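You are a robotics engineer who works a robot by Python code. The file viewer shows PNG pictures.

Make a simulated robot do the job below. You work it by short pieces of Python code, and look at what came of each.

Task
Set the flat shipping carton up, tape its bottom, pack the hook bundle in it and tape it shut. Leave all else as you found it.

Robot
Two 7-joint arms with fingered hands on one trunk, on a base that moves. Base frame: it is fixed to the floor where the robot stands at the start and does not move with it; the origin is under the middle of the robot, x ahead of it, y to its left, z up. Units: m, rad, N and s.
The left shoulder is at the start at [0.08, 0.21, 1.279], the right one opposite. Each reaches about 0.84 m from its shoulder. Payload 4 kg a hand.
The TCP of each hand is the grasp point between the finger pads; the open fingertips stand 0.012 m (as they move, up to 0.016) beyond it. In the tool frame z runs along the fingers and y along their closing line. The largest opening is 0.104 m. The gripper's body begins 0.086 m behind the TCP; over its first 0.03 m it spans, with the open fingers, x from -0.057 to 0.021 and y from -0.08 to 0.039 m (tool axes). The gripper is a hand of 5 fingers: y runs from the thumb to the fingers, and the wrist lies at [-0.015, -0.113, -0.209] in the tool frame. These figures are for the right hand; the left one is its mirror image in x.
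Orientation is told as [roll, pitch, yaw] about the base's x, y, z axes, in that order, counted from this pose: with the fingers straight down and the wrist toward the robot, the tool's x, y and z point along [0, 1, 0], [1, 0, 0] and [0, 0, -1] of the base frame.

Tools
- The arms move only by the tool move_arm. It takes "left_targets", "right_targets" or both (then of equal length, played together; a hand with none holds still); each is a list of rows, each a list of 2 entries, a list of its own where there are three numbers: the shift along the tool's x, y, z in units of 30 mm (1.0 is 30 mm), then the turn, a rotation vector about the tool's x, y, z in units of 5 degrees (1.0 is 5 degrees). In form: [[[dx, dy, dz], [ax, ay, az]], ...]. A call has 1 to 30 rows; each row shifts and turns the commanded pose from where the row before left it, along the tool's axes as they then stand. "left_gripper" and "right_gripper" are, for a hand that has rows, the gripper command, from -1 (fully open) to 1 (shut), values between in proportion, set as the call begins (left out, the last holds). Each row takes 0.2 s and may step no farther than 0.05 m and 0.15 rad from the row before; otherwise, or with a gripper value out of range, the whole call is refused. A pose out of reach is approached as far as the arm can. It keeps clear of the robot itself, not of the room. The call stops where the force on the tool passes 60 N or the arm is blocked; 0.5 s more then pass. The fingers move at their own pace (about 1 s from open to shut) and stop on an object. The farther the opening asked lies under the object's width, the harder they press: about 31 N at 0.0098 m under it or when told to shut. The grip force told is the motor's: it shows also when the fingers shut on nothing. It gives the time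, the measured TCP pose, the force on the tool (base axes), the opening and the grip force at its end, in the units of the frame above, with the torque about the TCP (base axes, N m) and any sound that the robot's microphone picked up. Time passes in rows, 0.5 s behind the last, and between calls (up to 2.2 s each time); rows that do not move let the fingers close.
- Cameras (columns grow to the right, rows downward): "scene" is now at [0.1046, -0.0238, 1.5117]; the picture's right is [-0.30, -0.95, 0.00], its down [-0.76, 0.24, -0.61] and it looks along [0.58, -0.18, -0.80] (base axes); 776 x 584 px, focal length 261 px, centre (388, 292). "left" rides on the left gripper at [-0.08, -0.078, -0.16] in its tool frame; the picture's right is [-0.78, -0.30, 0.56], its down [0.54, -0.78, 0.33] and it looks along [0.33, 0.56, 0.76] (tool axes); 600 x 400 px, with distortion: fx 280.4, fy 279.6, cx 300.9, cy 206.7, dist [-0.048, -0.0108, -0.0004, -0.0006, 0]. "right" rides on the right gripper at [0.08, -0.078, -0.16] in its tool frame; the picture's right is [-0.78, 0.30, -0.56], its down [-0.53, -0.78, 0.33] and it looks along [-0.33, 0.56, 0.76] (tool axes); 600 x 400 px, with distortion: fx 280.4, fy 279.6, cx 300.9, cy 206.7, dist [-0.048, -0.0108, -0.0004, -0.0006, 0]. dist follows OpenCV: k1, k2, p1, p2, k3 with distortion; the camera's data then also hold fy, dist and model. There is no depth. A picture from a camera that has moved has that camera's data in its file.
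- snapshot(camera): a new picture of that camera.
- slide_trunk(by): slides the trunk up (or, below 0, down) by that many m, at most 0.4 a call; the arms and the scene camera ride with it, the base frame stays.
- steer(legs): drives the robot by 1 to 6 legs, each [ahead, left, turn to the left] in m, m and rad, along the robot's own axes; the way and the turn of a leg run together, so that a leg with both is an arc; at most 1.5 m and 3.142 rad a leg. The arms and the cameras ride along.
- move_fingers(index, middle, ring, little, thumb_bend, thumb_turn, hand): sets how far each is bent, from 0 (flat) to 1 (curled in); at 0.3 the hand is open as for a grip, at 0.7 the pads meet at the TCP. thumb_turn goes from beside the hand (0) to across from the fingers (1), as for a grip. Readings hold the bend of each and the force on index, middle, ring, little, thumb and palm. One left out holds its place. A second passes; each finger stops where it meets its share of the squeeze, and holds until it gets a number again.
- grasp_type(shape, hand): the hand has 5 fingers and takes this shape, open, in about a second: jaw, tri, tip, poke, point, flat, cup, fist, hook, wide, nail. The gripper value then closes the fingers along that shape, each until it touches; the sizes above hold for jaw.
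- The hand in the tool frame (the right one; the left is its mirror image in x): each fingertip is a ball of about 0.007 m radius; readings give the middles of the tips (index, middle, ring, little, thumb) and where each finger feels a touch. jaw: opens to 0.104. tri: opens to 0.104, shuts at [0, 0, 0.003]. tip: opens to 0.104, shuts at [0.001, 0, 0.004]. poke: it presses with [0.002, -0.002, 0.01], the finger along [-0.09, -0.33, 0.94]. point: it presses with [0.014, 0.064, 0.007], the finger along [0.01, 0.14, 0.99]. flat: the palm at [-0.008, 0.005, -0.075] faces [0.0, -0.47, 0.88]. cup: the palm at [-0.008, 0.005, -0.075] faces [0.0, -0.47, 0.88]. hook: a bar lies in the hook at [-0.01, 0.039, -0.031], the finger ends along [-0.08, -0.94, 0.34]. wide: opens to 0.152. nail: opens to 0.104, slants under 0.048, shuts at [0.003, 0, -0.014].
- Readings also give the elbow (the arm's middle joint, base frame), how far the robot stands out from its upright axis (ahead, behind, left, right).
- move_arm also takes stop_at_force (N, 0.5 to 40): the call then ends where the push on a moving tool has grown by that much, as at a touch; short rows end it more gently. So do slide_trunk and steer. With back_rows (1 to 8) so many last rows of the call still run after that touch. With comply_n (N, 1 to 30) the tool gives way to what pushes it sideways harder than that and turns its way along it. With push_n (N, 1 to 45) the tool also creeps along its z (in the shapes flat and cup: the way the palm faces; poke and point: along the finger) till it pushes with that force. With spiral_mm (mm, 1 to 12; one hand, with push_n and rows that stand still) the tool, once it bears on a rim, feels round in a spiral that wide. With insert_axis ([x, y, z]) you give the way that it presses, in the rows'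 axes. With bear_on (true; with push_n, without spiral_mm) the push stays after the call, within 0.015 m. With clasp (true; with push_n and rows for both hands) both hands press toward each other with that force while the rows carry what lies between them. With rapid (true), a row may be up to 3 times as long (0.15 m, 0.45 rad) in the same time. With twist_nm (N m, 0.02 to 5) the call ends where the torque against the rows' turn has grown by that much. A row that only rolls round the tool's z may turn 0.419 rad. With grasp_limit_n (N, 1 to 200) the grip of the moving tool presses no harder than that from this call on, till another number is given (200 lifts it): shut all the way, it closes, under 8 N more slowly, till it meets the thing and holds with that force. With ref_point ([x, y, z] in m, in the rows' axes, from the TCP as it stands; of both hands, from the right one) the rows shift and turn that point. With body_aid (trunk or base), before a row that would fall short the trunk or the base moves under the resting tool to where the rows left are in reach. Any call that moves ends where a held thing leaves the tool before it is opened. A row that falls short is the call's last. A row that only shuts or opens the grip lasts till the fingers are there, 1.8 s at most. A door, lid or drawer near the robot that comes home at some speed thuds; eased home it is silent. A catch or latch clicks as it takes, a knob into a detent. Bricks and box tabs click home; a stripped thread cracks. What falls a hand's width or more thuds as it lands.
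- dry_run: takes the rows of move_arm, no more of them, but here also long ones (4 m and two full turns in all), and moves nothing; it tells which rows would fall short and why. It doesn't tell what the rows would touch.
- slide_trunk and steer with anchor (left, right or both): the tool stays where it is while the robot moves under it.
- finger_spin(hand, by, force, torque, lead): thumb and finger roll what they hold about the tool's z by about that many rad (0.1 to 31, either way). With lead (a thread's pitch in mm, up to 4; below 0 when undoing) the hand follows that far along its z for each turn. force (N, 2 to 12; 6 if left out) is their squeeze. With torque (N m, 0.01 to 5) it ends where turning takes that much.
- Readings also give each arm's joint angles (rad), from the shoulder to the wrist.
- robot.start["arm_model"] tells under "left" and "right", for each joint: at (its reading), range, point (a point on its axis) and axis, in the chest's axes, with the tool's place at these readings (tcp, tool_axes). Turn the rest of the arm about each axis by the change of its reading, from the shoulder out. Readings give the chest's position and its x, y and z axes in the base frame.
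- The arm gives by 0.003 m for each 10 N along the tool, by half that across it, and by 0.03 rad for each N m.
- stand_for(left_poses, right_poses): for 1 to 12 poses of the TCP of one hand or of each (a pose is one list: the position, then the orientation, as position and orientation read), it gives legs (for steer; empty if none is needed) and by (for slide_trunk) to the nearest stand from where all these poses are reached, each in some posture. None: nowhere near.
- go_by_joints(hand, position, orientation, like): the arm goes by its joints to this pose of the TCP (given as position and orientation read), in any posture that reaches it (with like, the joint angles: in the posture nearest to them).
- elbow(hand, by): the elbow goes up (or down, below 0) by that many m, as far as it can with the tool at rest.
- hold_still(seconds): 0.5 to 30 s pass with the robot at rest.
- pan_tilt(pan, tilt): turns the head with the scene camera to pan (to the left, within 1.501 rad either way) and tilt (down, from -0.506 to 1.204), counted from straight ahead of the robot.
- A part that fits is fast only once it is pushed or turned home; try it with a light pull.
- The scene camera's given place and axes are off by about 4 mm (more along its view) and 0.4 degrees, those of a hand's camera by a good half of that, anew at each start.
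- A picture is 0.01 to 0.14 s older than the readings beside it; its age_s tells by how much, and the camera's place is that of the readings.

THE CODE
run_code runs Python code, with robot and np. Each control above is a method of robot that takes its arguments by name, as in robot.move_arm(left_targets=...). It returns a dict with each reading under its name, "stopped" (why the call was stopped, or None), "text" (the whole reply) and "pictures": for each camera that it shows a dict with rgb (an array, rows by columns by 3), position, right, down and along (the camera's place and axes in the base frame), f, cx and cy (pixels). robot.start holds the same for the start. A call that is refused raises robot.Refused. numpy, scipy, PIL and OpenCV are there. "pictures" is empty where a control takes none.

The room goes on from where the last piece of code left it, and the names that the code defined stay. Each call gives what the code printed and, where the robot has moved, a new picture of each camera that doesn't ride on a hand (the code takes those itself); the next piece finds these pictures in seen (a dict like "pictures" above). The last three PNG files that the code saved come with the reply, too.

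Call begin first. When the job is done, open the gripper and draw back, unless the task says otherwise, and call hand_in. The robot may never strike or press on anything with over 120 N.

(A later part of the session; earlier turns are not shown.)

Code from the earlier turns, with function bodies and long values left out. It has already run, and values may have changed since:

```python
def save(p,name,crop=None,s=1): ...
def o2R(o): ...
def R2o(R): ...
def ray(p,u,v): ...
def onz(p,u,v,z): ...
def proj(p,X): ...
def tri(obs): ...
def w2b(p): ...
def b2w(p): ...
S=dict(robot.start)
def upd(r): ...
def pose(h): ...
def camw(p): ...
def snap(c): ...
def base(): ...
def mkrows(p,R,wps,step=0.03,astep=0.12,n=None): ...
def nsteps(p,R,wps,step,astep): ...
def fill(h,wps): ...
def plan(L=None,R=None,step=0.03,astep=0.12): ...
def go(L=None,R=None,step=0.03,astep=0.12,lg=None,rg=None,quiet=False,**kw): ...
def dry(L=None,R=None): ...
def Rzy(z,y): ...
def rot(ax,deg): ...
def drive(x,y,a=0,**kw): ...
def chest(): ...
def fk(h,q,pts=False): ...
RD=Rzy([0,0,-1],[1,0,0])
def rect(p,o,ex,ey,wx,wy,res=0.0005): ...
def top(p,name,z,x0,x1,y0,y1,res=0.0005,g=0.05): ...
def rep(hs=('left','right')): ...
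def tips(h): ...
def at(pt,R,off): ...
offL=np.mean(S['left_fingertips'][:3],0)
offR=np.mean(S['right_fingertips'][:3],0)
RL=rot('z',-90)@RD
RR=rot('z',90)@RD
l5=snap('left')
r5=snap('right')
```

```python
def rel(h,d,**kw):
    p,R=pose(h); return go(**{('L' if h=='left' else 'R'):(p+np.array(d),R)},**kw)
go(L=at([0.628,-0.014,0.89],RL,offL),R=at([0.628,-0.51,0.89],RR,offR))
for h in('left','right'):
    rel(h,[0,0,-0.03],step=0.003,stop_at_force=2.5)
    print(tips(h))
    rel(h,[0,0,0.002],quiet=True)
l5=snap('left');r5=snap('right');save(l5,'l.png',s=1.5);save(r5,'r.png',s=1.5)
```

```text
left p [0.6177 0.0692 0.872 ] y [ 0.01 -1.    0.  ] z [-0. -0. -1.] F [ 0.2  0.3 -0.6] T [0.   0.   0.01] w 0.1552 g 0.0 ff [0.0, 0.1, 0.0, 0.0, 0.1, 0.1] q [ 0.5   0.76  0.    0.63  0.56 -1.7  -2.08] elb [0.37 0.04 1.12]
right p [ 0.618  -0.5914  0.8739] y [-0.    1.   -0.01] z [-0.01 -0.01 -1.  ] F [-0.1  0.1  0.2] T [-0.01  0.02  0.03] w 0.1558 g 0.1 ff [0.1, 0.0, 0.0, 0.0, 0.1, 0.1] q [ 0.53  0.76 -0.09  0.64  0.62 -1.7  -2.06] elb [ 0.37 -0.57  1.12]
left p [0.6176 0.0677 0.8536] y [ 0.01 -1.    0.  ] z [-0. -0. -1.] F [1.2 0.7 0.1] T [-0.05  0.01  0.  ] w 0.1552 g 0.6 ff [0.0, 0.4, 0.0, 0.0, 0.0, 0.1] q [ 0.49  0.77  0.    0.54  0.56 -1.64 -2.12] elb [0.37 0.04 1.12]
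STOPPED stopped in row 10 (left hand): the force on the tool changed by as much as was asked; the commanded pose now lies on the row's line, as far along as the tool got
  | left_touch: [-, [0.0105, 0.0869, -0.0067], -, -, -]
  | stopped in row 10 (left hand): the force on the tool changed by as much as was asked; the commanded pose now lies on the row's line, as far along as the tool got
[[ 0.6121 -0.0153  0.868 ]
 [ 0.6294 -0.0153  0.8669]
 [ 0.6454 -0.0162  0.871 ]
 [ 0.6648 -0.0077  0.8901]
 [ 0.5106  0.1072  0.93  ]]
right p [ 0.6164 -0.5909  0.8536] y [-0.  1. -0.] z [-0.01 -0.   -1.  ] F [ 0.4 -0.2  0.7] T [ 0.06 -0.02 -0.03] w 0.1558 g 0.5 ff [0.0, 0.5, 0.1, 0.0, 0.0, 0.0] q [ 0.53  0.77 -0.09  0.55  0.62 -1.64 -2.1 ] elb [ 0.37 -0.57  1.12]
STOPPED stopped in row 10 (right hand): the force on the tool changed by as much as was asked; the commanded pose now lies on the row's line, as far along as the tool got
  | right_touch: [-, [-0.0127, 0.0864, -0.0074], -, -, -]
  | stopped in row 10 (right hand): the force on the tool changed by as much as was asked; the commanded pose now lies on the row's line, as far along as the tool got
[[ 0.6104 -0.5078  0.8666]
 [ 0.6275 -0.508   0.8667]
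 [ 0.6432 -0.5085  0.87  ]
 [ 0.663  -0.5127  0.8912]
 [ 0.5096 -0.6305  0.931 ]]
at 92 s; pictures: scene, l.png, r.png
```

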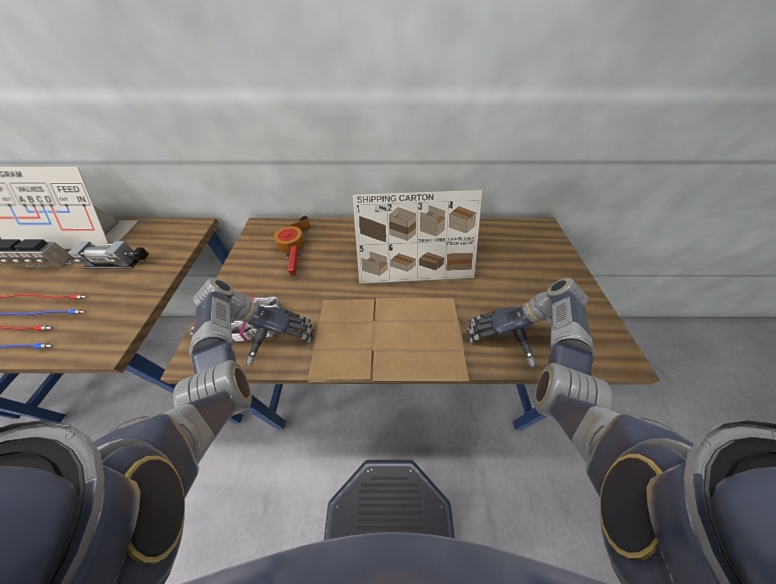

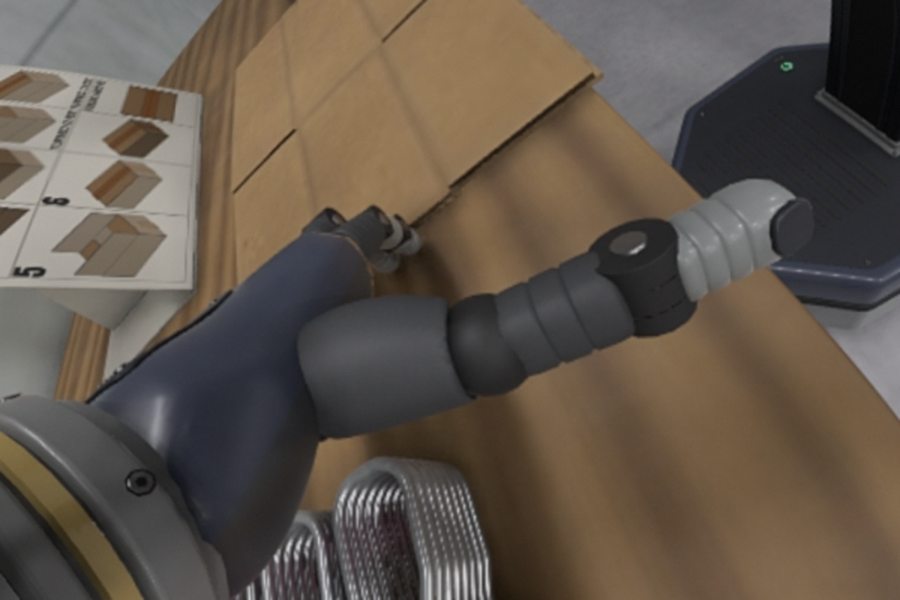

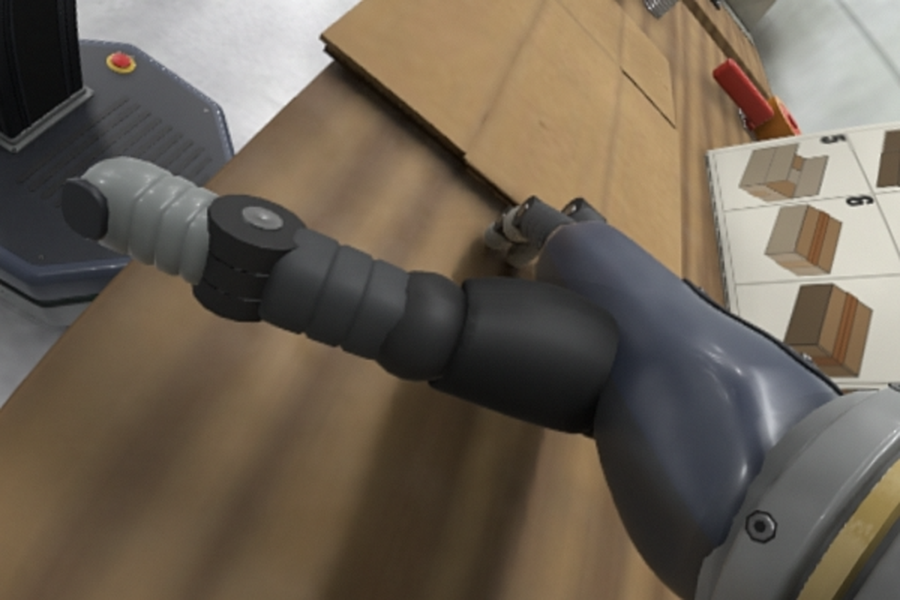

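```python
ZT=0.860
def tipm(h): return tips(h)[:3].mean(0)
print(tipm('left'),tipm('right'))
pl,_=pose('left');pr,_=pose('right')
go(L=(pl+[0,-0.085,0],RL),R=(pr+[0,-0.065,0],RR),step=0.008)
print(tips('left')[:3],tips('right')[:3])
rel('right',[0,0.03,0],step=0.002,stop_at_force=5)
rep('left');print(tips('left')[:3],tips('right')[:3])
l5=snap('left');r5=snap('right');save(l5,'l.png',s=1.5);save(r5,'r.png',s=1.5)
```

```text
[ 0.6301 -0.0147  0.8705] [ 0.6277 -0.509   0.869 ]
left p [ 0.6171 -0.0178  0.8561] y [-0. -1.  0.] z [ 0. -0. -1.] F [ 0.1 -0.4 -0.3] T [-0.01 -0.    0.01] w 0.155 g 0.0 ff [0.1, 0.1, 0.0, 0.1, 0.0, 0.0] q [ 0.33  0.6   0.    0.81  0.61 -1.64 -1.94] elb [ 0.35 -0.    1.09]
right p [ 0.6182 -0.6574  0.8547] y [-0.  1. -0.] z [-0. -0. -1.] F [-0.4 -0.3  0.7] T [ 0.    0.02 -0.01] w 0.1558 g 0.1 ff [0.0, 0.0, 0.0, 0.1, 0.0, 0.0] q [ 0.62  1.   -0.09  0.14  0.6  -1.54 -2.3 ] elb [ 0.4  -0.61  1.18]
[[ 0.6105 -0.0995  0.8689]
 [ 0.6282 -0.1009  0.8693]
 [ 0.6441 -0.102   0.8734]] [[ 0.612  -0.5744  0.8677]
 [ 0.6291 -0.5745  0.8678]
 [ 0.6449 -0.575   0.8712]]
right p [ 0.6162 -0.6438  0.8561] y [-0.  1. -0.] z [ 0. -0. -1.] F [-0.  -3.1  1.2] T [ 0.12  0.   -0.04] w 0.1557 g 1.6 ff [0.1, 2.2, 0.5, 0.1, 0.0, 0.0] q [ 0.61  0.92 -0.09  0.28  0.6  -1.59 -2.24] elb [ 0.39 -0.6   1.15]
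STOPPED stopped in row 11 (right hand): the force on the tool changed by as much as was asked; the commanded pose now lies on the row's line, as far along as the tool got
  | left_touch: [[-0.0057, 0.0877, -0.0091], [0.0103, 0.0884, -0.0096], -, -, -]
  | right_touch: [-, [-0.0109, 0.0903, -0.0174], [-0.0274, 0.0906, -0.0174], -, -]
  | stopped in row 11 (right hand): the force on the tool changed by as much as was asked; the commanded pose now lies on the row's line, as far along as the tool got
left p [ 0.6168 -0.0148  0.8558] y [-0. -1.  0.] z [ 0. -0. -1.] F [-0.4  2.4 -0.1] T [-0.07 -0.02  0.01] w 0.1545 g 1.4 ff [1.6, 0.9, 0.0, 0.0, 0.0, 0.0] q [ 0.33  0.61  0.    0.81  0.61 -1.64 -1.94] elb [ 0.35 -0.    1.09]
STOPPED stopped in row 11 (right hand): the force on the tool changed by as much as was asked; the commanded pose now lies on the row's line, as far along as the tool got
  | left_touch: [[-0.0057, 0.0877, -0.0091], [0.0103, 0.0884, -0.0096], -, -, -]
  | right_touch: [-, [-0.0109, 0.0903, -0.0174], [-0.0274, 0.0906, -0.0174], -, -]
  | stopped in row 11 (right hand): the force on the tool changed by as much as was asked; the commanded pose now lies on the row's line, as far along as the tool got
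[[ 0.6107 -0.0951  0.8699]
 [ 0.6273 -0.0963  0.8697]
 [ 0.6439 -0.0989  0.8733]] [[ 0.6098 -0.5613  0.8695]
 [ 0.6263 -0.5618  0.8682]
 [ 0.6429 -0.5615  0.8728]]
at 98 s; pictures: scene, l.png, r.png
```

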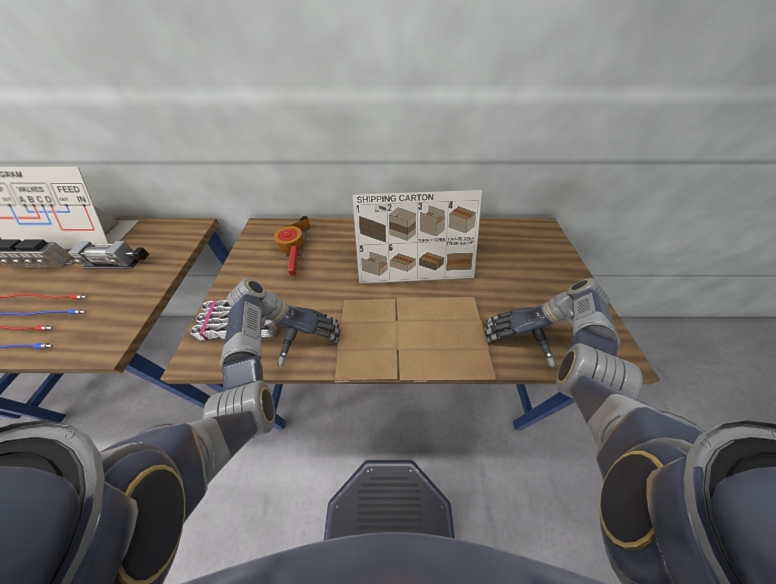

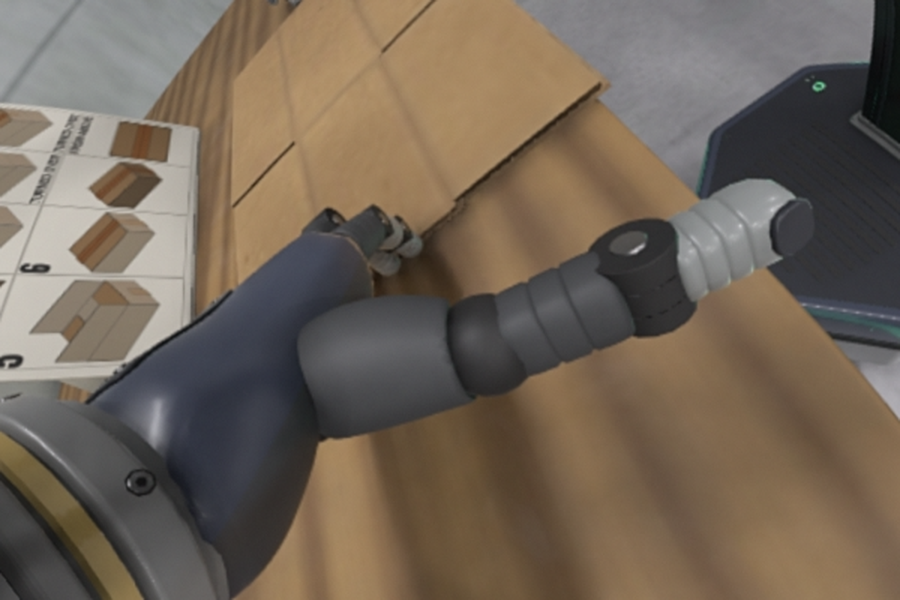

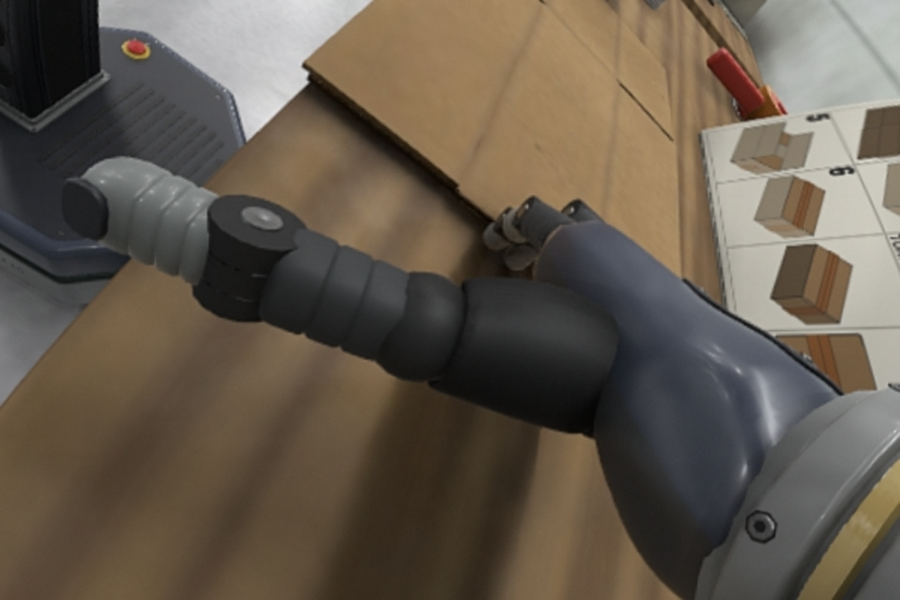

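```python
def nudge(dl=None,dr=None,n=1,hold=0,**kw):
    a={}
    for h,d in(('left',dl),('right',dr)):
        if d is not None:
            p,R=pose(h); a[h+'_targets']=[[(R.T@np.array(d,float)/n/0.03).tolist(),[0,0,0]]]*n+[[[0,0,0],[0,0,0]]]*hold
    return upd(robot.move_arm(**a,**kw))
def F(h): return b2w(S[h+'_wrist_force'])
def brief():
    print('L',tipm('left').round(4),F('left').round(1),S['left_finger forces'],'R',tipm('right').round(4),F('right').round(1),S['right_finger forces'],S['stopped'] or '')
nudge(dl=[0,0,-0.002]);brief()
for i in range(4):
    nudge(dr=[0,0.002,0.001],hold=2);brief()
    if abs(F('right')[1])>12:break
print(S.get('left_touch'),S.get('right_touch'))
```

```text
L [ 0.6284 -0.0986  0.8711] [-0.4  2.9  1.7] [2.1, 1.7, 0.1, 0.0, 0.1, 0.1] R [ 0.6264 -0.5615  0.8703] [-0.2 -2.8  0.2] [0.1, 2.3, 0.5, 0.0, 0.0, 0.0] 
L [ 0.6284 -0.0981  0.8715] [-0.5  4.1  2.2] [1.9, 2.2, 0.0, 0.0, 0.0, 0.1] R [ 0.6271 -0.5605  0.8705] [-0.4 -3.9  0.6] [0.7, 2.5, 0.9, 0.0, 0.1, 0.0] 
L [ 0.6284 -0.098   0.8717] [0.2 4.3 1.9] [2.6, 2.5, 0.0, 0.0, 0.1, 0.0] R [ 0.6269 -0.56    0.8717] [ 0.6 -5.9 -0.3] [1.2, 3.0, 1.5, 0.1, 0.0, 0.0] 
L [ 0.6285 -0.0975  0.8707] [-0.4  6.   3.5] [4.2, 2.9, 0.0, 0.0, 0.1, 0.0] R [ 0.6292 -0.558   0.8711] [-1.  -7.  -0.7] [1.9, 3.7, 1.8, 0.0, 0.0, 0.0] 
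L [ 0.6274 -0.0949  0.8721] [0.1 6.8 3.3] [4.9, 3.0, 0.0, 0.0, 0.0, 0.1] R [ 0.6285 -0.5585  0.8717] [ 0.1 -8.7 -0.7] [1.5, 3.9, 3.4, 0.1, 0.0, 0.0] 
[[-0.005, 0.0869, -0.0085], [0.0116, 0.0871, -0.009], None, None, None] [[0.0059, 0.0872, -0.0135], [-0.0112, 0.0867, -0.0159], [-0.0259, 0.0875, -0.0158], None, None]
at 101 s; pictures: scene
```

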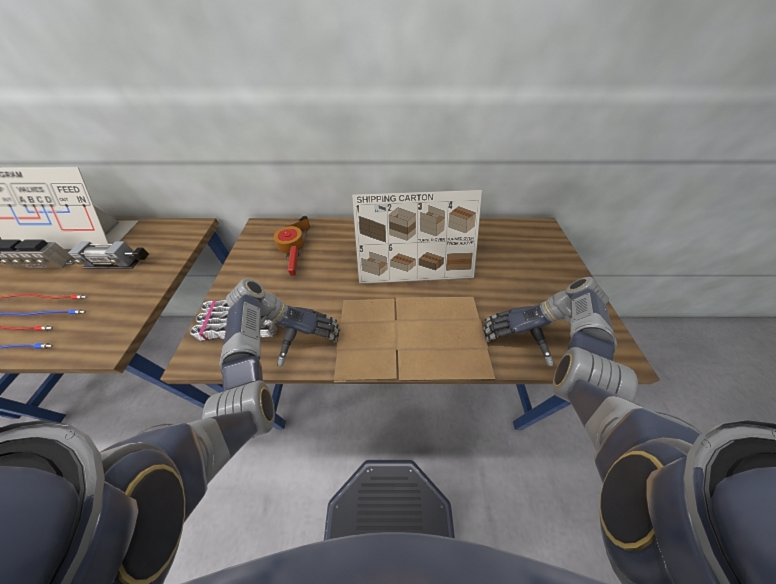

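```python
for i in range(8):
    f=-F('right')[1]
    nudge(dr=[0,float(np.clip((8-f)*0.0005,-0.001,0.003))+0.0003,0.005],hold=2);brief()
    if abs(F('right')[1])>15 or abs(F('right')[1])<1.5:break
print(S.get('left_touch'),S.get('right_touch'))
l5=snap('left');r5=snap('right');save(l5,'l.png',s=1.5);save(r5,'r.png',s=1.5)
```

```text
L [ 0.6275 -0.0947  0.8721] [0.3 7.5 3.2] [4.8, 3.1, 0.0, 0.1, 0.0, 0.0] R [ 0.6273 -0.5581  0.8781] [ 0.  -7.5 -0.3] [1.9, 3.8, 2.1, 0.0, 0.1, 0.0] 
L [ 0.6272 -0.0947  0.8722] [0.5 7.1 2.3] [5.0, 2.8, 0.0, 0.0, 0.0, 0.1] R [ 0.6287 -0.5569  0.884 ] [ 0.4 -6.8 -1.2] [1.9, 3.6, 1.8, 0.0, 0.0, 0.0] 
L [ 0.6271 -0.0946  0.8724] [0.1 7.9 4.3] [5.9, 2.3, 0.1, 0.0, 0.1, 0.0] R [ 0.6261 -0.557   0.8869] [ 0.5 -9.2  0. ] [2.6, 4.2, 2.5, 0.0, 0.0, 0.1] 
L [ 0.6271 -0.0944  0.8723] [0.3 7.4 3.4] [5.2, 2.4, 0.0, 0.0, 0.0, 0.0] R [ 0.6269 -0.5563  0.8912] [ 0.3 -7.2 -0.4] [1.9, 3.4, 1.8, 0.1, 0.0, 0.1] 
L [ 0.6271 -0.0944  0.8724] [-0.6  7.8  3. ] [5.3, 2.8, 0.0, 0.0, 0.0, 0.0] R [ 0.6265 -0.555   0.8968] [-0.2 -6.3 -0.2] [2.3, 3.5, 1.5, 0.1, 0.1, 0.0] 
L [ 0.6271 -0.0944  0.8724] [0.2 8.4 4. ] [5.3, 2.9, 0.0, 0.0, 0.0, 0.1] R [ 0.6273 -0.5541  0.9022] [ 0.5 -8.3 -0.5] [2.5, 3.6, 1.5, 0.0, 0.1, 0.0] 
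L [ 0.6271 -0.0943  0.8723] [0.6 6.8 3.2] [5.0, 3.0, 0.0, 0.1, 0.0, 0.0] R [ 0.6279 -0.5532  0.9082] [ 0.2 -6.8  0. ] [2.0, 3.3, 1.3, 0.0, 0.2, 0.1] 
L [ 0.6271 -0.0943  0.8723] [0.6 7.3 3.5] [4.6, 3.1, 0.1, 0.0, 0.0, 0.0] R [ 0.6271 -0.5523  0.9131] [-0.8 -6.8  0.5] [2.0, 3.0, 1.3, 0.1, 0.0, 0.0] 
[[-0.0036, 0.0858, -0.008], [0.0104, 0.0862, -0.0089], None, None, None] [[0.0096, 0.0868, -0.0092], [-0.0112, 0.0876, -0.0152], [-0.0269, 0.0885, -0.0161], None, None]
at 107 s; pictures: scene, l.png, r.png
```

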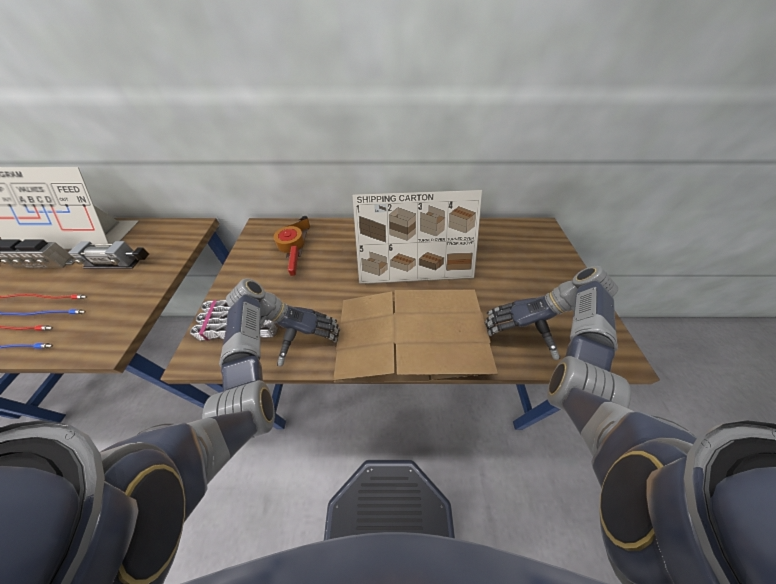

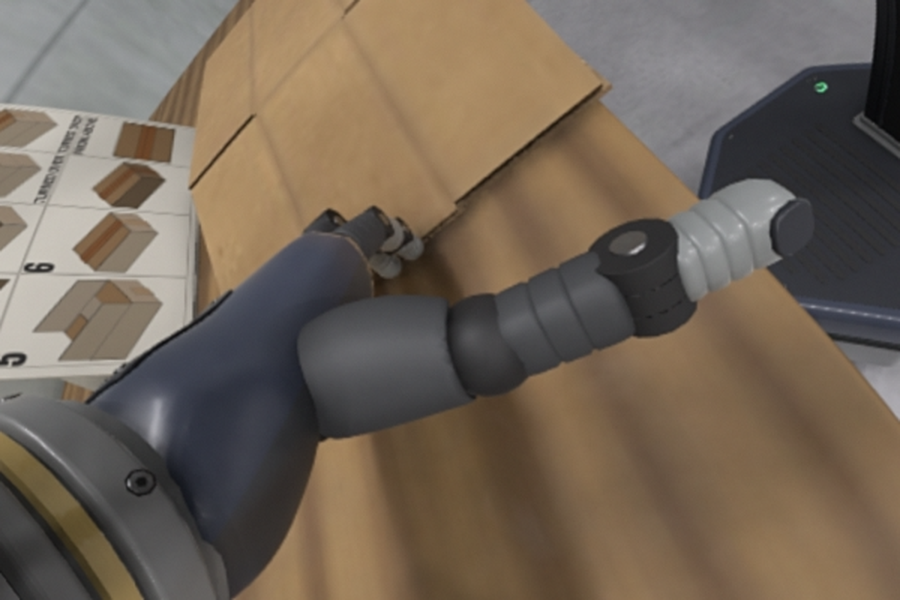

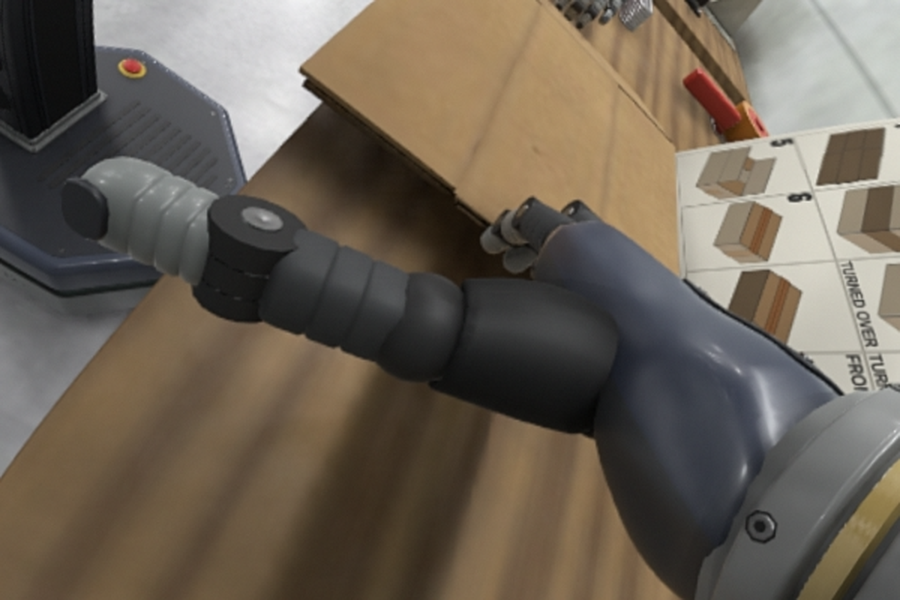

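```python
def arc(th):
    t=np.radians(th); k=np.clip((th-17)/73,0,1)
    return np.array([0.6275,-0.374-0.18*np.cos(t)-0.006-0.002*k,0.8615+0.18*np.sin(t)-0.008*k])
th=16.7
while th<58:
    t2=th+4
    nudge(dr=arc(t2)-arc(th),n=2,hold=2); th=t2; print(round(th),end=' ');brief()
    if np.linalg.norm(F('right'))>16 or sum(S['right_finger forces'])<0.5:break
print(S.get('left_touch'),S.get('right_touch'))
l5=snap('left');r5=snap('right');save(l5,'l.png',s=1.5);save(r5,'r.png',s=1.5)
```

```text
21 L [ 0.6274 -0.0945  0.8721] [-0.3  7.6  3.4] [3.0, 4.9, 0.0, 0.0, 0.0, 0.0] R [ 0.6283 -0.5472  0.924 ] [ 0.  -7.5 -0.2] [2.7, 2.7, 1.2, 0.0, 0.0, 0.1] 
25 L [ 0.6272 -0.0944  0.8721] [-0.1  7.8  2.5] [3.6, 5.0, 0.1, 0.1, 0.1, 0.1] R [ 0.6275 -0.5432  0.9368] [ 0.3 -8.2  0.5] [3.4, 3.3, 1.6, 0.0, 0.0, 0.0] 
29 L [ 0.6274 -0.0938  0.8722] [0.  6.9 3. ] [2.5, 6.3, 0.1, 0.0, 0.0, 0.0] R [ 0.6272 -0.5381  0.947 ] [ 0.4 -7.1  2.2] [4.0, 2.4, 1.3, 0.1, 0.0, 0.0] 
33 L [ 0.6288 -0.095   0.871 ] [-0.6  8.1  2.2] [3.7, 5.0, 0.4, 0.0, 0.0, 0.1] R [ 0.6264 -0.5318  0.9593] [-0.4 -8.4  2.7] [5.5, 2.7, 0.8, 0.0, 0.0, 0.0] 
37 L [ 0.6285 -0.0944  0.8711] [0.5 9.6 3.3] [5.5, 4.3, 0.0, 0.0, 0.0, 0.1] R [ 0.6274 -0.5259  0.9707] [-1.3 -8.4  4.2] [4.2, 2.1, 3.9, 0.1, 0.0, 0.0] 
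41 L [ 0.6288 -0.0944  0.8711] [0.4 9.5 2.5] [3.0, 3.9, 3.8, 0.1, 0.0, 0.0] R [ 0.6281 -0.518   0.9794] [-1.1 -9.4  4.9] [5.6, 4.6, 0.6, 0.1, 0.0, 0.1] 
45 L [ 0.6279 -0.0937  0.871 ] [-0.2  9.6  3.3] [4.0, 3.3, 5.0, 0.0, 0.0, 0.1] R [ 0.6287 -0.507   0.9911] [  0.3 -11.    8.1] [6.8, 2.1, 3.7, 0.1, 0.0, 0.1] 
49 L [ 0.6277 -0.097   0.8705] [0.3 6.1 0.8] [2.8, 4.0, 0.1, 0.1, 0.0, 0.0] R [ 0.6274 -0.4951  0.9961] [ 0.1 -3.1  2.2] [0.0, 4.4, 0.1, 0.0, 0.1, 0.0] 
53 L [ 0.6278 -0.0971  0.8703] [-0.5  6.   1.1] [2.6, 3.5, 0.2, 0.1, 0.0, 0.0] R [ 0.6279 -0.4859  1.0041] [-1.3 -3.2  2.8] [0.0, 4.7, 0.0, 0.0, 0.0, 0.0] 
57 L [ 0.6272 -0.0979  0.8703] [0.4 3.8 0.2] [3.1, 1.3, 0.0, 0.0, 0.0, 0.0] R [ 0.6291 -0.4759  1.01  ] [-0.3 -3.4  2.6] [0.1, 3.3, 0.0, 0.1, 0.0, 0.0] 
61 L [ 0.6276 -0.0976  0.8711] [0.  3.8 0.5] [3.0, 1.5, 0.0, 0.1, 0.0, 0.1] R [ 0.6268 -0.4648  1.0165] [ 0.4 -2.8  1.2] [0.1, 3.0, 0.0, 0.1, 0.0, 0.1] 
[[-0.0019, 0.09, -0.0105], [0.0101, 0.0903, -0.0116], None, None, None] [None, [-0.0108, 0.0907, -0.0237], None, None, None]
at 119 s; pictures: scene, l.png, r.png
```

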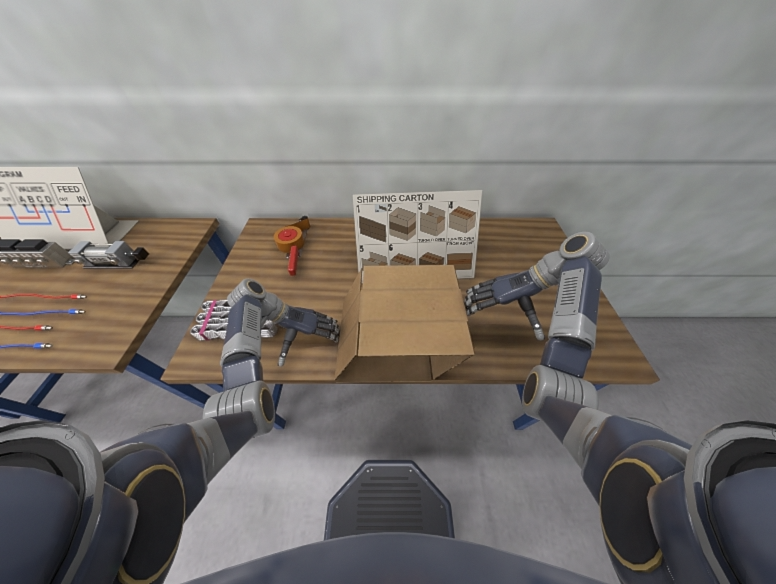

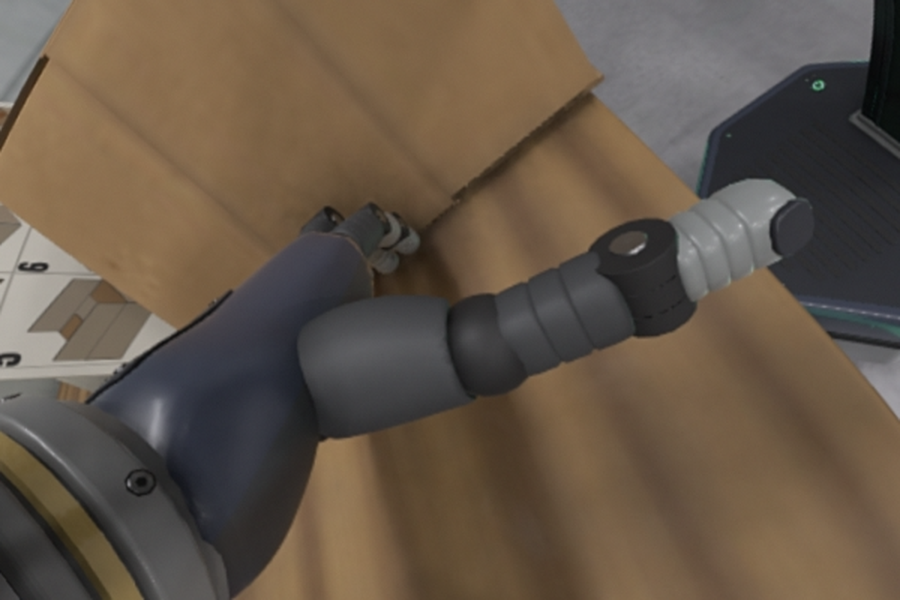

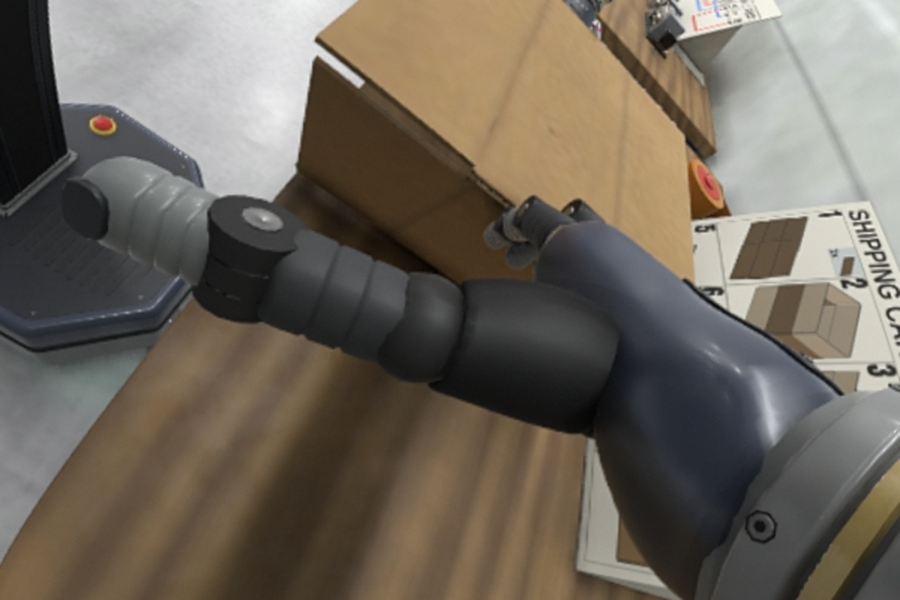

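```python
def sweep(t_to,dt=4,fmax=14,stop_free=False):
    global th
    while abs(t_to-th)>1e-6:
        t2=th+np.clip(t_to-th,-dt,dt)
        nudge(dr=arc(t2)-arc(th),n=2,hold=2); th=t2; print(round(th),end=' ');brief()
        if np.linalg.norm(F('right'))>fmax or np.linalg.norm(F('left'))>fmax or S['stopped']:break
        if stop_free and sum(S['right_finger forces'])<0.4:break
sweep(103,6,stop_free=True)
print(S.get('left_touch'),S.get('right_touch'))
l5=snap('left');r5=snap('right');save(l5,'l.png',s=1.5);save(r5,'r.png',s=1.5)
```

```text
67 L [ 0.6269 -0.0975  0.872 ] [1.1 2.1 0.6] [0.1, 1.4, 0.5, 0.0, 0.0, 0.0] R [ 0.6265 -0.4464  1.0238] [ 0.3 -2.2  2.5] [0.1, 3.3, 0.0, 0.0, 0.1, 0.0] 
73 L [ 0.6267 -0.0971  0.8717] [0.3 3.  1.1] [0.0, 3.3, 0.2, 0.0, 0.0, 0.0] R [ 0.6265 -0.4284  1.0288] [-0.7 -1.9  2.3] [0.0, 2.6, 0.0, 0.1, 0.0, 0.0] 
79 L [ 0.6264 -0.0967  0.8703] [0.2 3.2 1.6] [0.1, 4.1, 0.1, 0.1, 0.1, 0.0] R [ 0.6275 -0.4111  1.0328] [ 0.7 -1.7  2. ] [0.1, 2.6, 0.0, 0.0, 0.0, 0.0] 
85 L [ 0.6265 -0.0969  0.8698] [-0.5  3.   0.7] [0.0, 2.9, 0.0, 0.0, 0.0, 0.1] R [ 0.6273 -0.392   1.0332] [ 0.4 -1.1  1.3] [0.0, 1.8, 0.0, 0.1, 0.0, 0.0] 
91 L [ 0.6272 -0.0971  0.8703] [0.4 2.1 0.5] [0.0, 2.1, 0.0, 0.1, 0.1, 0.0] R [ 0.6285 -0.3749  1.0341] [-0.1 -2.2 -0.2] [0.4, 1.0, 0.1, 0.0, 0.0, 0.1] 
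97 L [ 0.6272 -0.0972  0.8701] [0.2 0.8 0.1] [0.0, 2.7, 0.1, 0.1, 0.0, 0.0] R [ 0.6272 -0.3547  1.0331] [ 0.2 -2.2 -0.9] [0.7, 0.4, 0.0, 0.0, 0.1, 0.0] 
103 L [ 0.6273 -0.0971  0.8699] [-0.5  2.6 -0.9] [0.0, 2.3, 0.0, 0.0, 0.0, 0.0] R [ 0.6257 -0.3364  1.0288] [ 1.2 -0.9  0.2] [0.8, 0.6, 0.0, 0.1, 0.1, 0.1] 
103 L [ 0.6272 -0.097   0.8699] [-0.   1.7 -0.6] [0.1, 2.5, 0.0, 0.1, 0.1, 0.0] R [ 0.6267 -0.335   1.0289] [-0.2 -2.   0. ] [0.9, 0.6, 0.1, 0.0, 0.1, 0.0] 
[None, [0.011, 0.0834, -0.0599], None, None, None] [[0.0108, 0.0882, -0.009], [-0.0107, 0.0889, -0.011], None, None, None]
at 127 s; pictures: scene, l.png, r.png
```

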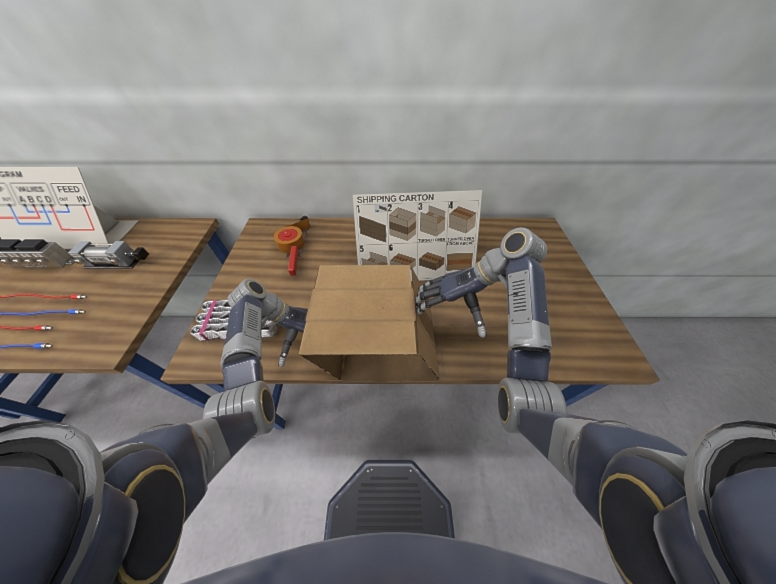

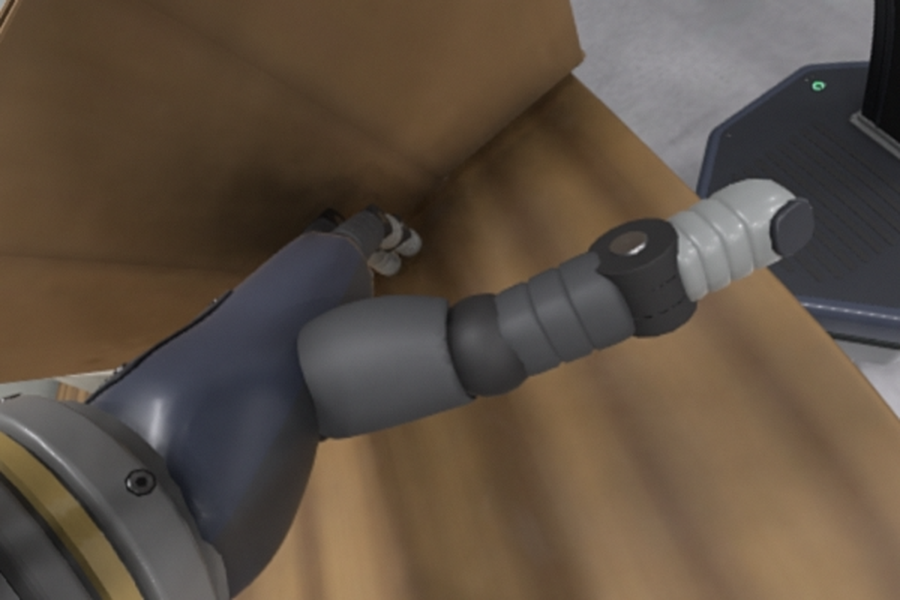

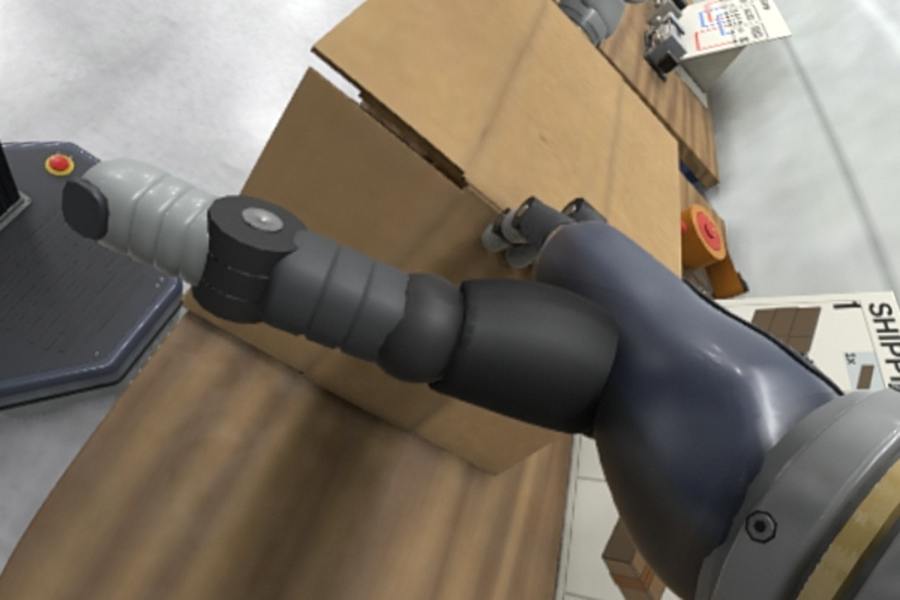

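```python
sweep(61,4,stop_free=True)
sc=snap('scene');save(sc,'a.png',(270,230,500,400),4)
```

```text
99 L [ 0.6271 -0.098   0.87  ] [-0.2  0.1 -0.3] [0.0, 0.1, 0.1, 0.1, 0.1, 0.1] R [ 0.6274 -0.348   1.0302] [ 0.1 -0.7  0.3] [0.5, 0.4, 0.0, 0.0, 0.0, 0.1] 
95 L [ 0.6271 -0.0979  0.87  ] [-0.2 -0.4 -0.6] [0.0, 0.1, 0.0, 0.0, 0.0, 0.1] R [ 0.6283 -0.3599  1.0329] [0.4 0.2 0.2] [0.1, 0.6, 0.0, 0.0, 0.0, 0.1] 
91 L [ 0.6272 -0.0979  0.87  ] [-0.3 -0.1 -0.3] [0.1, 0.0, 0.1, 0.1, 0.0, 0.0] R [ 0.6279 -0.3713  1.0318] [ 1.  -0.7 -0.2] [0.0, 0.5, 0.1, 0.1, 0.0, 0.0] 
87 L [ 0.6272 -0.0979  0.87  ] [-0.3  0.3  0.7] [0.0, 0.0, 0.0, 0.0, 0.0, 0.0] R [ 0.6266 -0.384   1.0329] [ 0.  -1.6 -0.3] [0.1, 0.5, 0.0, 0.0, 0.1, 0.1] 
83 L [ 0.6271 -0.098   0.87  ] [0.6 0.6 0.1] [0.0, 0.1, 0.1, 0.0, 0.0, 0.0] R [ 0.6267 -0.3978  1.0338] [ 0.7  0.3 -0.3] [0.0, 0.2, 0.0, 0.1, 0.0, 0.1] 
79 L [ 0.6271 -0.098   0.8701] [ 0.3 -0.   0.1] [0.1, 0.0, 0.1, 0.1, 0.0, 0.0] R [ 0.6254 -0.409   1.0321] [ 0.3 -0.7  0.4] [0.0, 0.6, 0.1, 0.0, 0.0, 0.1] 
75 L [ 0.6271 -0.098   0.8701] [-0.6 -0.2  0.6] [0.0, 0.0, 0.0, 0.1, 0.0, 0.0] R [ 0.6277 -0.423   1.0289] [ 0.1 -0.3  0.2] [0.0, 0.3, 0.0, 0.0, 0.1, 0.0] 
71 L [ 0.6271 -0.098   0.8701] [-0.9 -0.4  0. ] [0.1, 0.0, 0.0, 0.0, 0.0, 0.0] R [ 0.6271 -0.4339  1.0257] [0.8 0.4 0.4] [0.0, 0.0, 0.0, 0.0, 0.1, 0.1]
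at 134 s; pictures: scene, a.png
```

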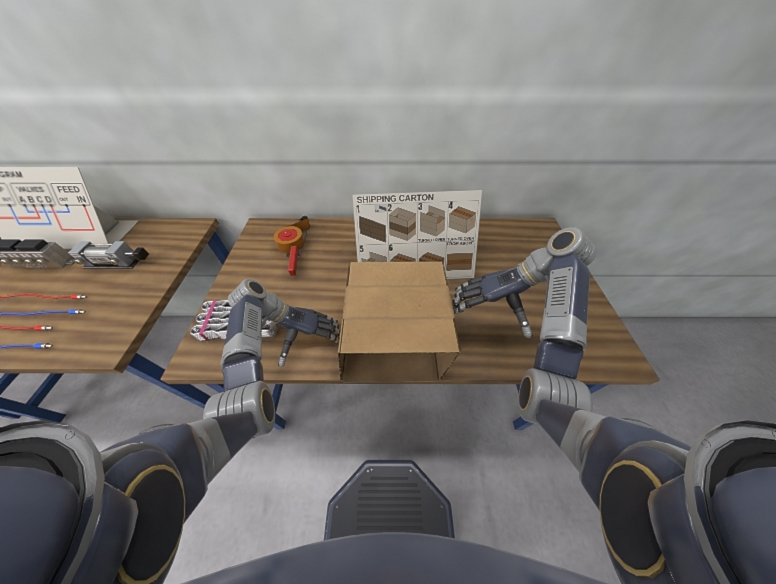

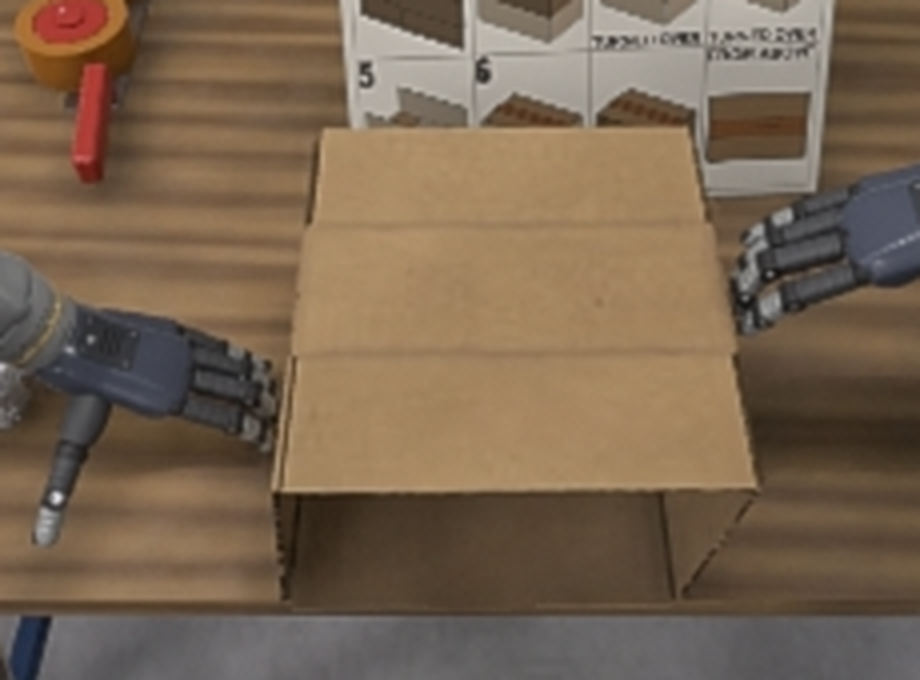

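```python
offL=np.mean(S['left_fingertips'][:3],0)
RL2=rot('x',-12)@RL
print(RL2)
go(L=at([0.627,-0.097,0.872],RL2,offL),astep=0.05)
print(tips('left'))
sweep(101,10);sweep(121,5)
print(S.get('left_touch'),S.get('right_touch'))
sc=snap('scene');save(sc,'a.png',(250,230,500,400),4)
def shear(sc,uvs):
    a=onz(sc,*uvs[0],ZT);b=onz(sc,*uvs[1],ZT);return a,b
sweep(77,5,stop_free=True)
sc=snap('scene');save(sc,'b.png',(250,230,500,400),4)
```

```text
[[ 1.      0.      0.    ]
 [ 0.     -0.9781 -0.2079]
 [-0.      0.2079 -0.9781]]
left p [ 0.6161 -0.0196  0.8395] y [ 0.   -0.98  0.21] z [-0.   -0.21 -0.98] F [-0.1  0.6 -0.4] T [-0.04 -0.   -0.02] w 0.155 g 0.0 ff [0.0, 0.0, 0.0, 0.0, 0.0, 0.0] q [ 0.38  0.7   0.07  0.51  0.71 -1.62 -2.11] elb [0.37 0.02 1.11]
[[ 0.6096 -0.0967  0.8702]
 [ 0.627  -0.098   0.8684]
 [ 0.6433 -0.0973  0.8729]
 [ 0.663  -0.0862  0.8905]
 [ 0.5091  0.0349  0.9061]]
81 L [ 0.627  -0.0975  0.8705] [ 0.3 -0.1 -0.1] [0.1, 0.0, 0.0, 0.1, 0.0, 0.1] R [ 0.6269 -0.4033  1.0309] [ 0.5 -0.8 -0.6] [0.0, 0.2, 0.1, 0.0, 0.0, 0.1] 
91 L [ 0.627  -0.0972  0.8705] [-0.1 -0.   0. ] [0.0, 0.0, 0.0, 0.0, 0.0, 0.1] R [ 0.6271 -0.3716  1.0332] [ 0.1 -0.8  0. ] [0.0, 0.3, 0.1, 0.0, 0.0, 0.0] 
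101 L [ 0.6273 -0.0967  0.8706] [-0.3  1.6 -0.8] [0.1, 1.4, 0.0, 0.0, 0.0, 0.1] R [ 0.6272 -0.3407  1.0302] [ 0.7 -1.7  0.6] [0.6, 0.3, 0.0, 0.0, 0.0, 0.0] 
106 L [ 0.6275 -0.0966  0.8698] [-0.   1.6 -1.8] [0.0, 1.5, 0.0, 0.0, 0.0, 0.1] R [ 0.6276 -0.3258  1.0264] [-1.2 -1.3 -0.6] [0.6, 0.3, 0.1, 0.0, 0.1, 0.1] 
111 L [ 0.6275 -0.0966  0.8701] [-0.1  2.4 -0.6] [0.1, 2.2, 0.0, 0.0, 0.0, 0.0] R [ 0.6284 -0.3103  1.0215] [ 0.2 -2.3  0.5] [1.0, 0.7, 0.0, 0.0, 0.0, 0.0] 
116 L [ 0.6276 -0.0965  0.8703] [-0.9  1.  -1.4] [0.1, 2.3, 0.0, 0.0, 0.1, 0.0] R [ 0.6277 -0.2966  1.0149] [ 1.  -1.3  0.5] [0.0, 1.6, 0.0, 0.0, 0.1, 0.0] 
121 L [ 0.6275 -0.0967  0.8703] [-0.4  3.6 -1.9] [0.0, 2.6, 0.0, 0.0, 0.1, 0.0] R [ 0.6279 -0.2824  1.0083] [-0.1 -2.   0.3] [0.1, 2.1, 0.1, 0.1, 0.1, 0.0] 
[None, [0.0105, 0.0835, -0.0604], None, None, None] [None, [-0.0075, 0.0846, -0.0066], None, None, None]
116 L [ 0.6276 -0.0968  0.8701] [ 0.6  0.9 -0.8] [0.0, 1.2, 0.1, 0.0, 0.0, 0.0] R [ 0.628  -0.2963  1.0155] [ 0.7 -0.3  0.7] [0.0, 1.0, 0.1, 0.1, 0.0, 0.0] 
111 L [ 0.6272 -0.0972  0.8707] [ 0.7 -0.2  0.8] [0.1, 0.1, 0.0, 0.0, 0.1, 0.1] R [ 0.6277 -0.3096  1.0229] [-0.1  0.2  0.9] [0.1, 1.4, 0.1, 0.0, 0.0, 0.0] 
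106 L [ 0.6271 -0.0971  0.8708] [ 0.3  0.1 -0.4] [0.1, 0.0, 0.0, 0.0, 0.0, 0.0] R [ 0.6282 -0.3242  1.029 ] [-0.2  0.8  2.7] [0.0, 2.8, 0.1, 0.0, 0.1, 0.0] 
101 L [ 0.6269 -0.097   0.8708] [-0.  -0.6  0.1] [0.1, 0.1, 0.0, 0.1, 0.1, 0.1] R [ 0.6276 -0.3377  1.0335] [-0.7  1.8  4. ] [0.0, 4.3, 0.0, 0.0, 0.0, 0.0] 
96 L [ 0.6269 -0.097   0.8708] [-0.4  0.8  0. ] [0.0, 0.0, 0.0, 0.0, 0.0, 0.0] R [ 0.6269 -0.3519  1.037 ] [0.4 2.6 5.3] [0.0, 5.7, 0.0, 0.1, 0.0, 0.0] 
91 L [ 0.6268 -0.097   0.8708] [-1.1  0.6  0.4] [0.0, 0.0, 0.0, 0.0, 0.0, 0.0] R [ 0.6265 -0.3672  1.0406] [-0.2  1.2  7.4] [0.1, 7.8, 0.0, 0.0, 0.0, 0.1] 
86 L [ 0.6268 -0.0971  0.8709] [-1.1  0.5  0.2] [0.0, 0.0, 0.0, 0.0, 0.1, 0.1] R [ 0.6275 -0.383   1.0435] [0.1 1.2 8.5] [0.0, 9.4, 0.0, 0.0, 0.0, 0.0] 
81 L [ 0.6267 -0.0972  0.871 ] [ 0.6 -0.6  0.1] [0.0, 0.0, 0.0, 0.0, 0.0, 0.0] R [ 0.6275 -0.3977  1.0442] [-0.4  0.3 10.8] [0.1, 10.5, 0.1, 0.1, 0.0, 0.0] 
77 L [ 0.6267 -0.0972  0.8711] [-1.  -0.6 -0.7] [0.0, 0.1, 0.1, 0.1, 0.1, 0.1] R [ 0.6265 -0.4112  1.0452] [-0.3  0.4 10.4] [0.0, 11.6, 0.0, 0.0, 0.0, 0.1]
at 151 s; pictures: scene, a.png, b.png
```

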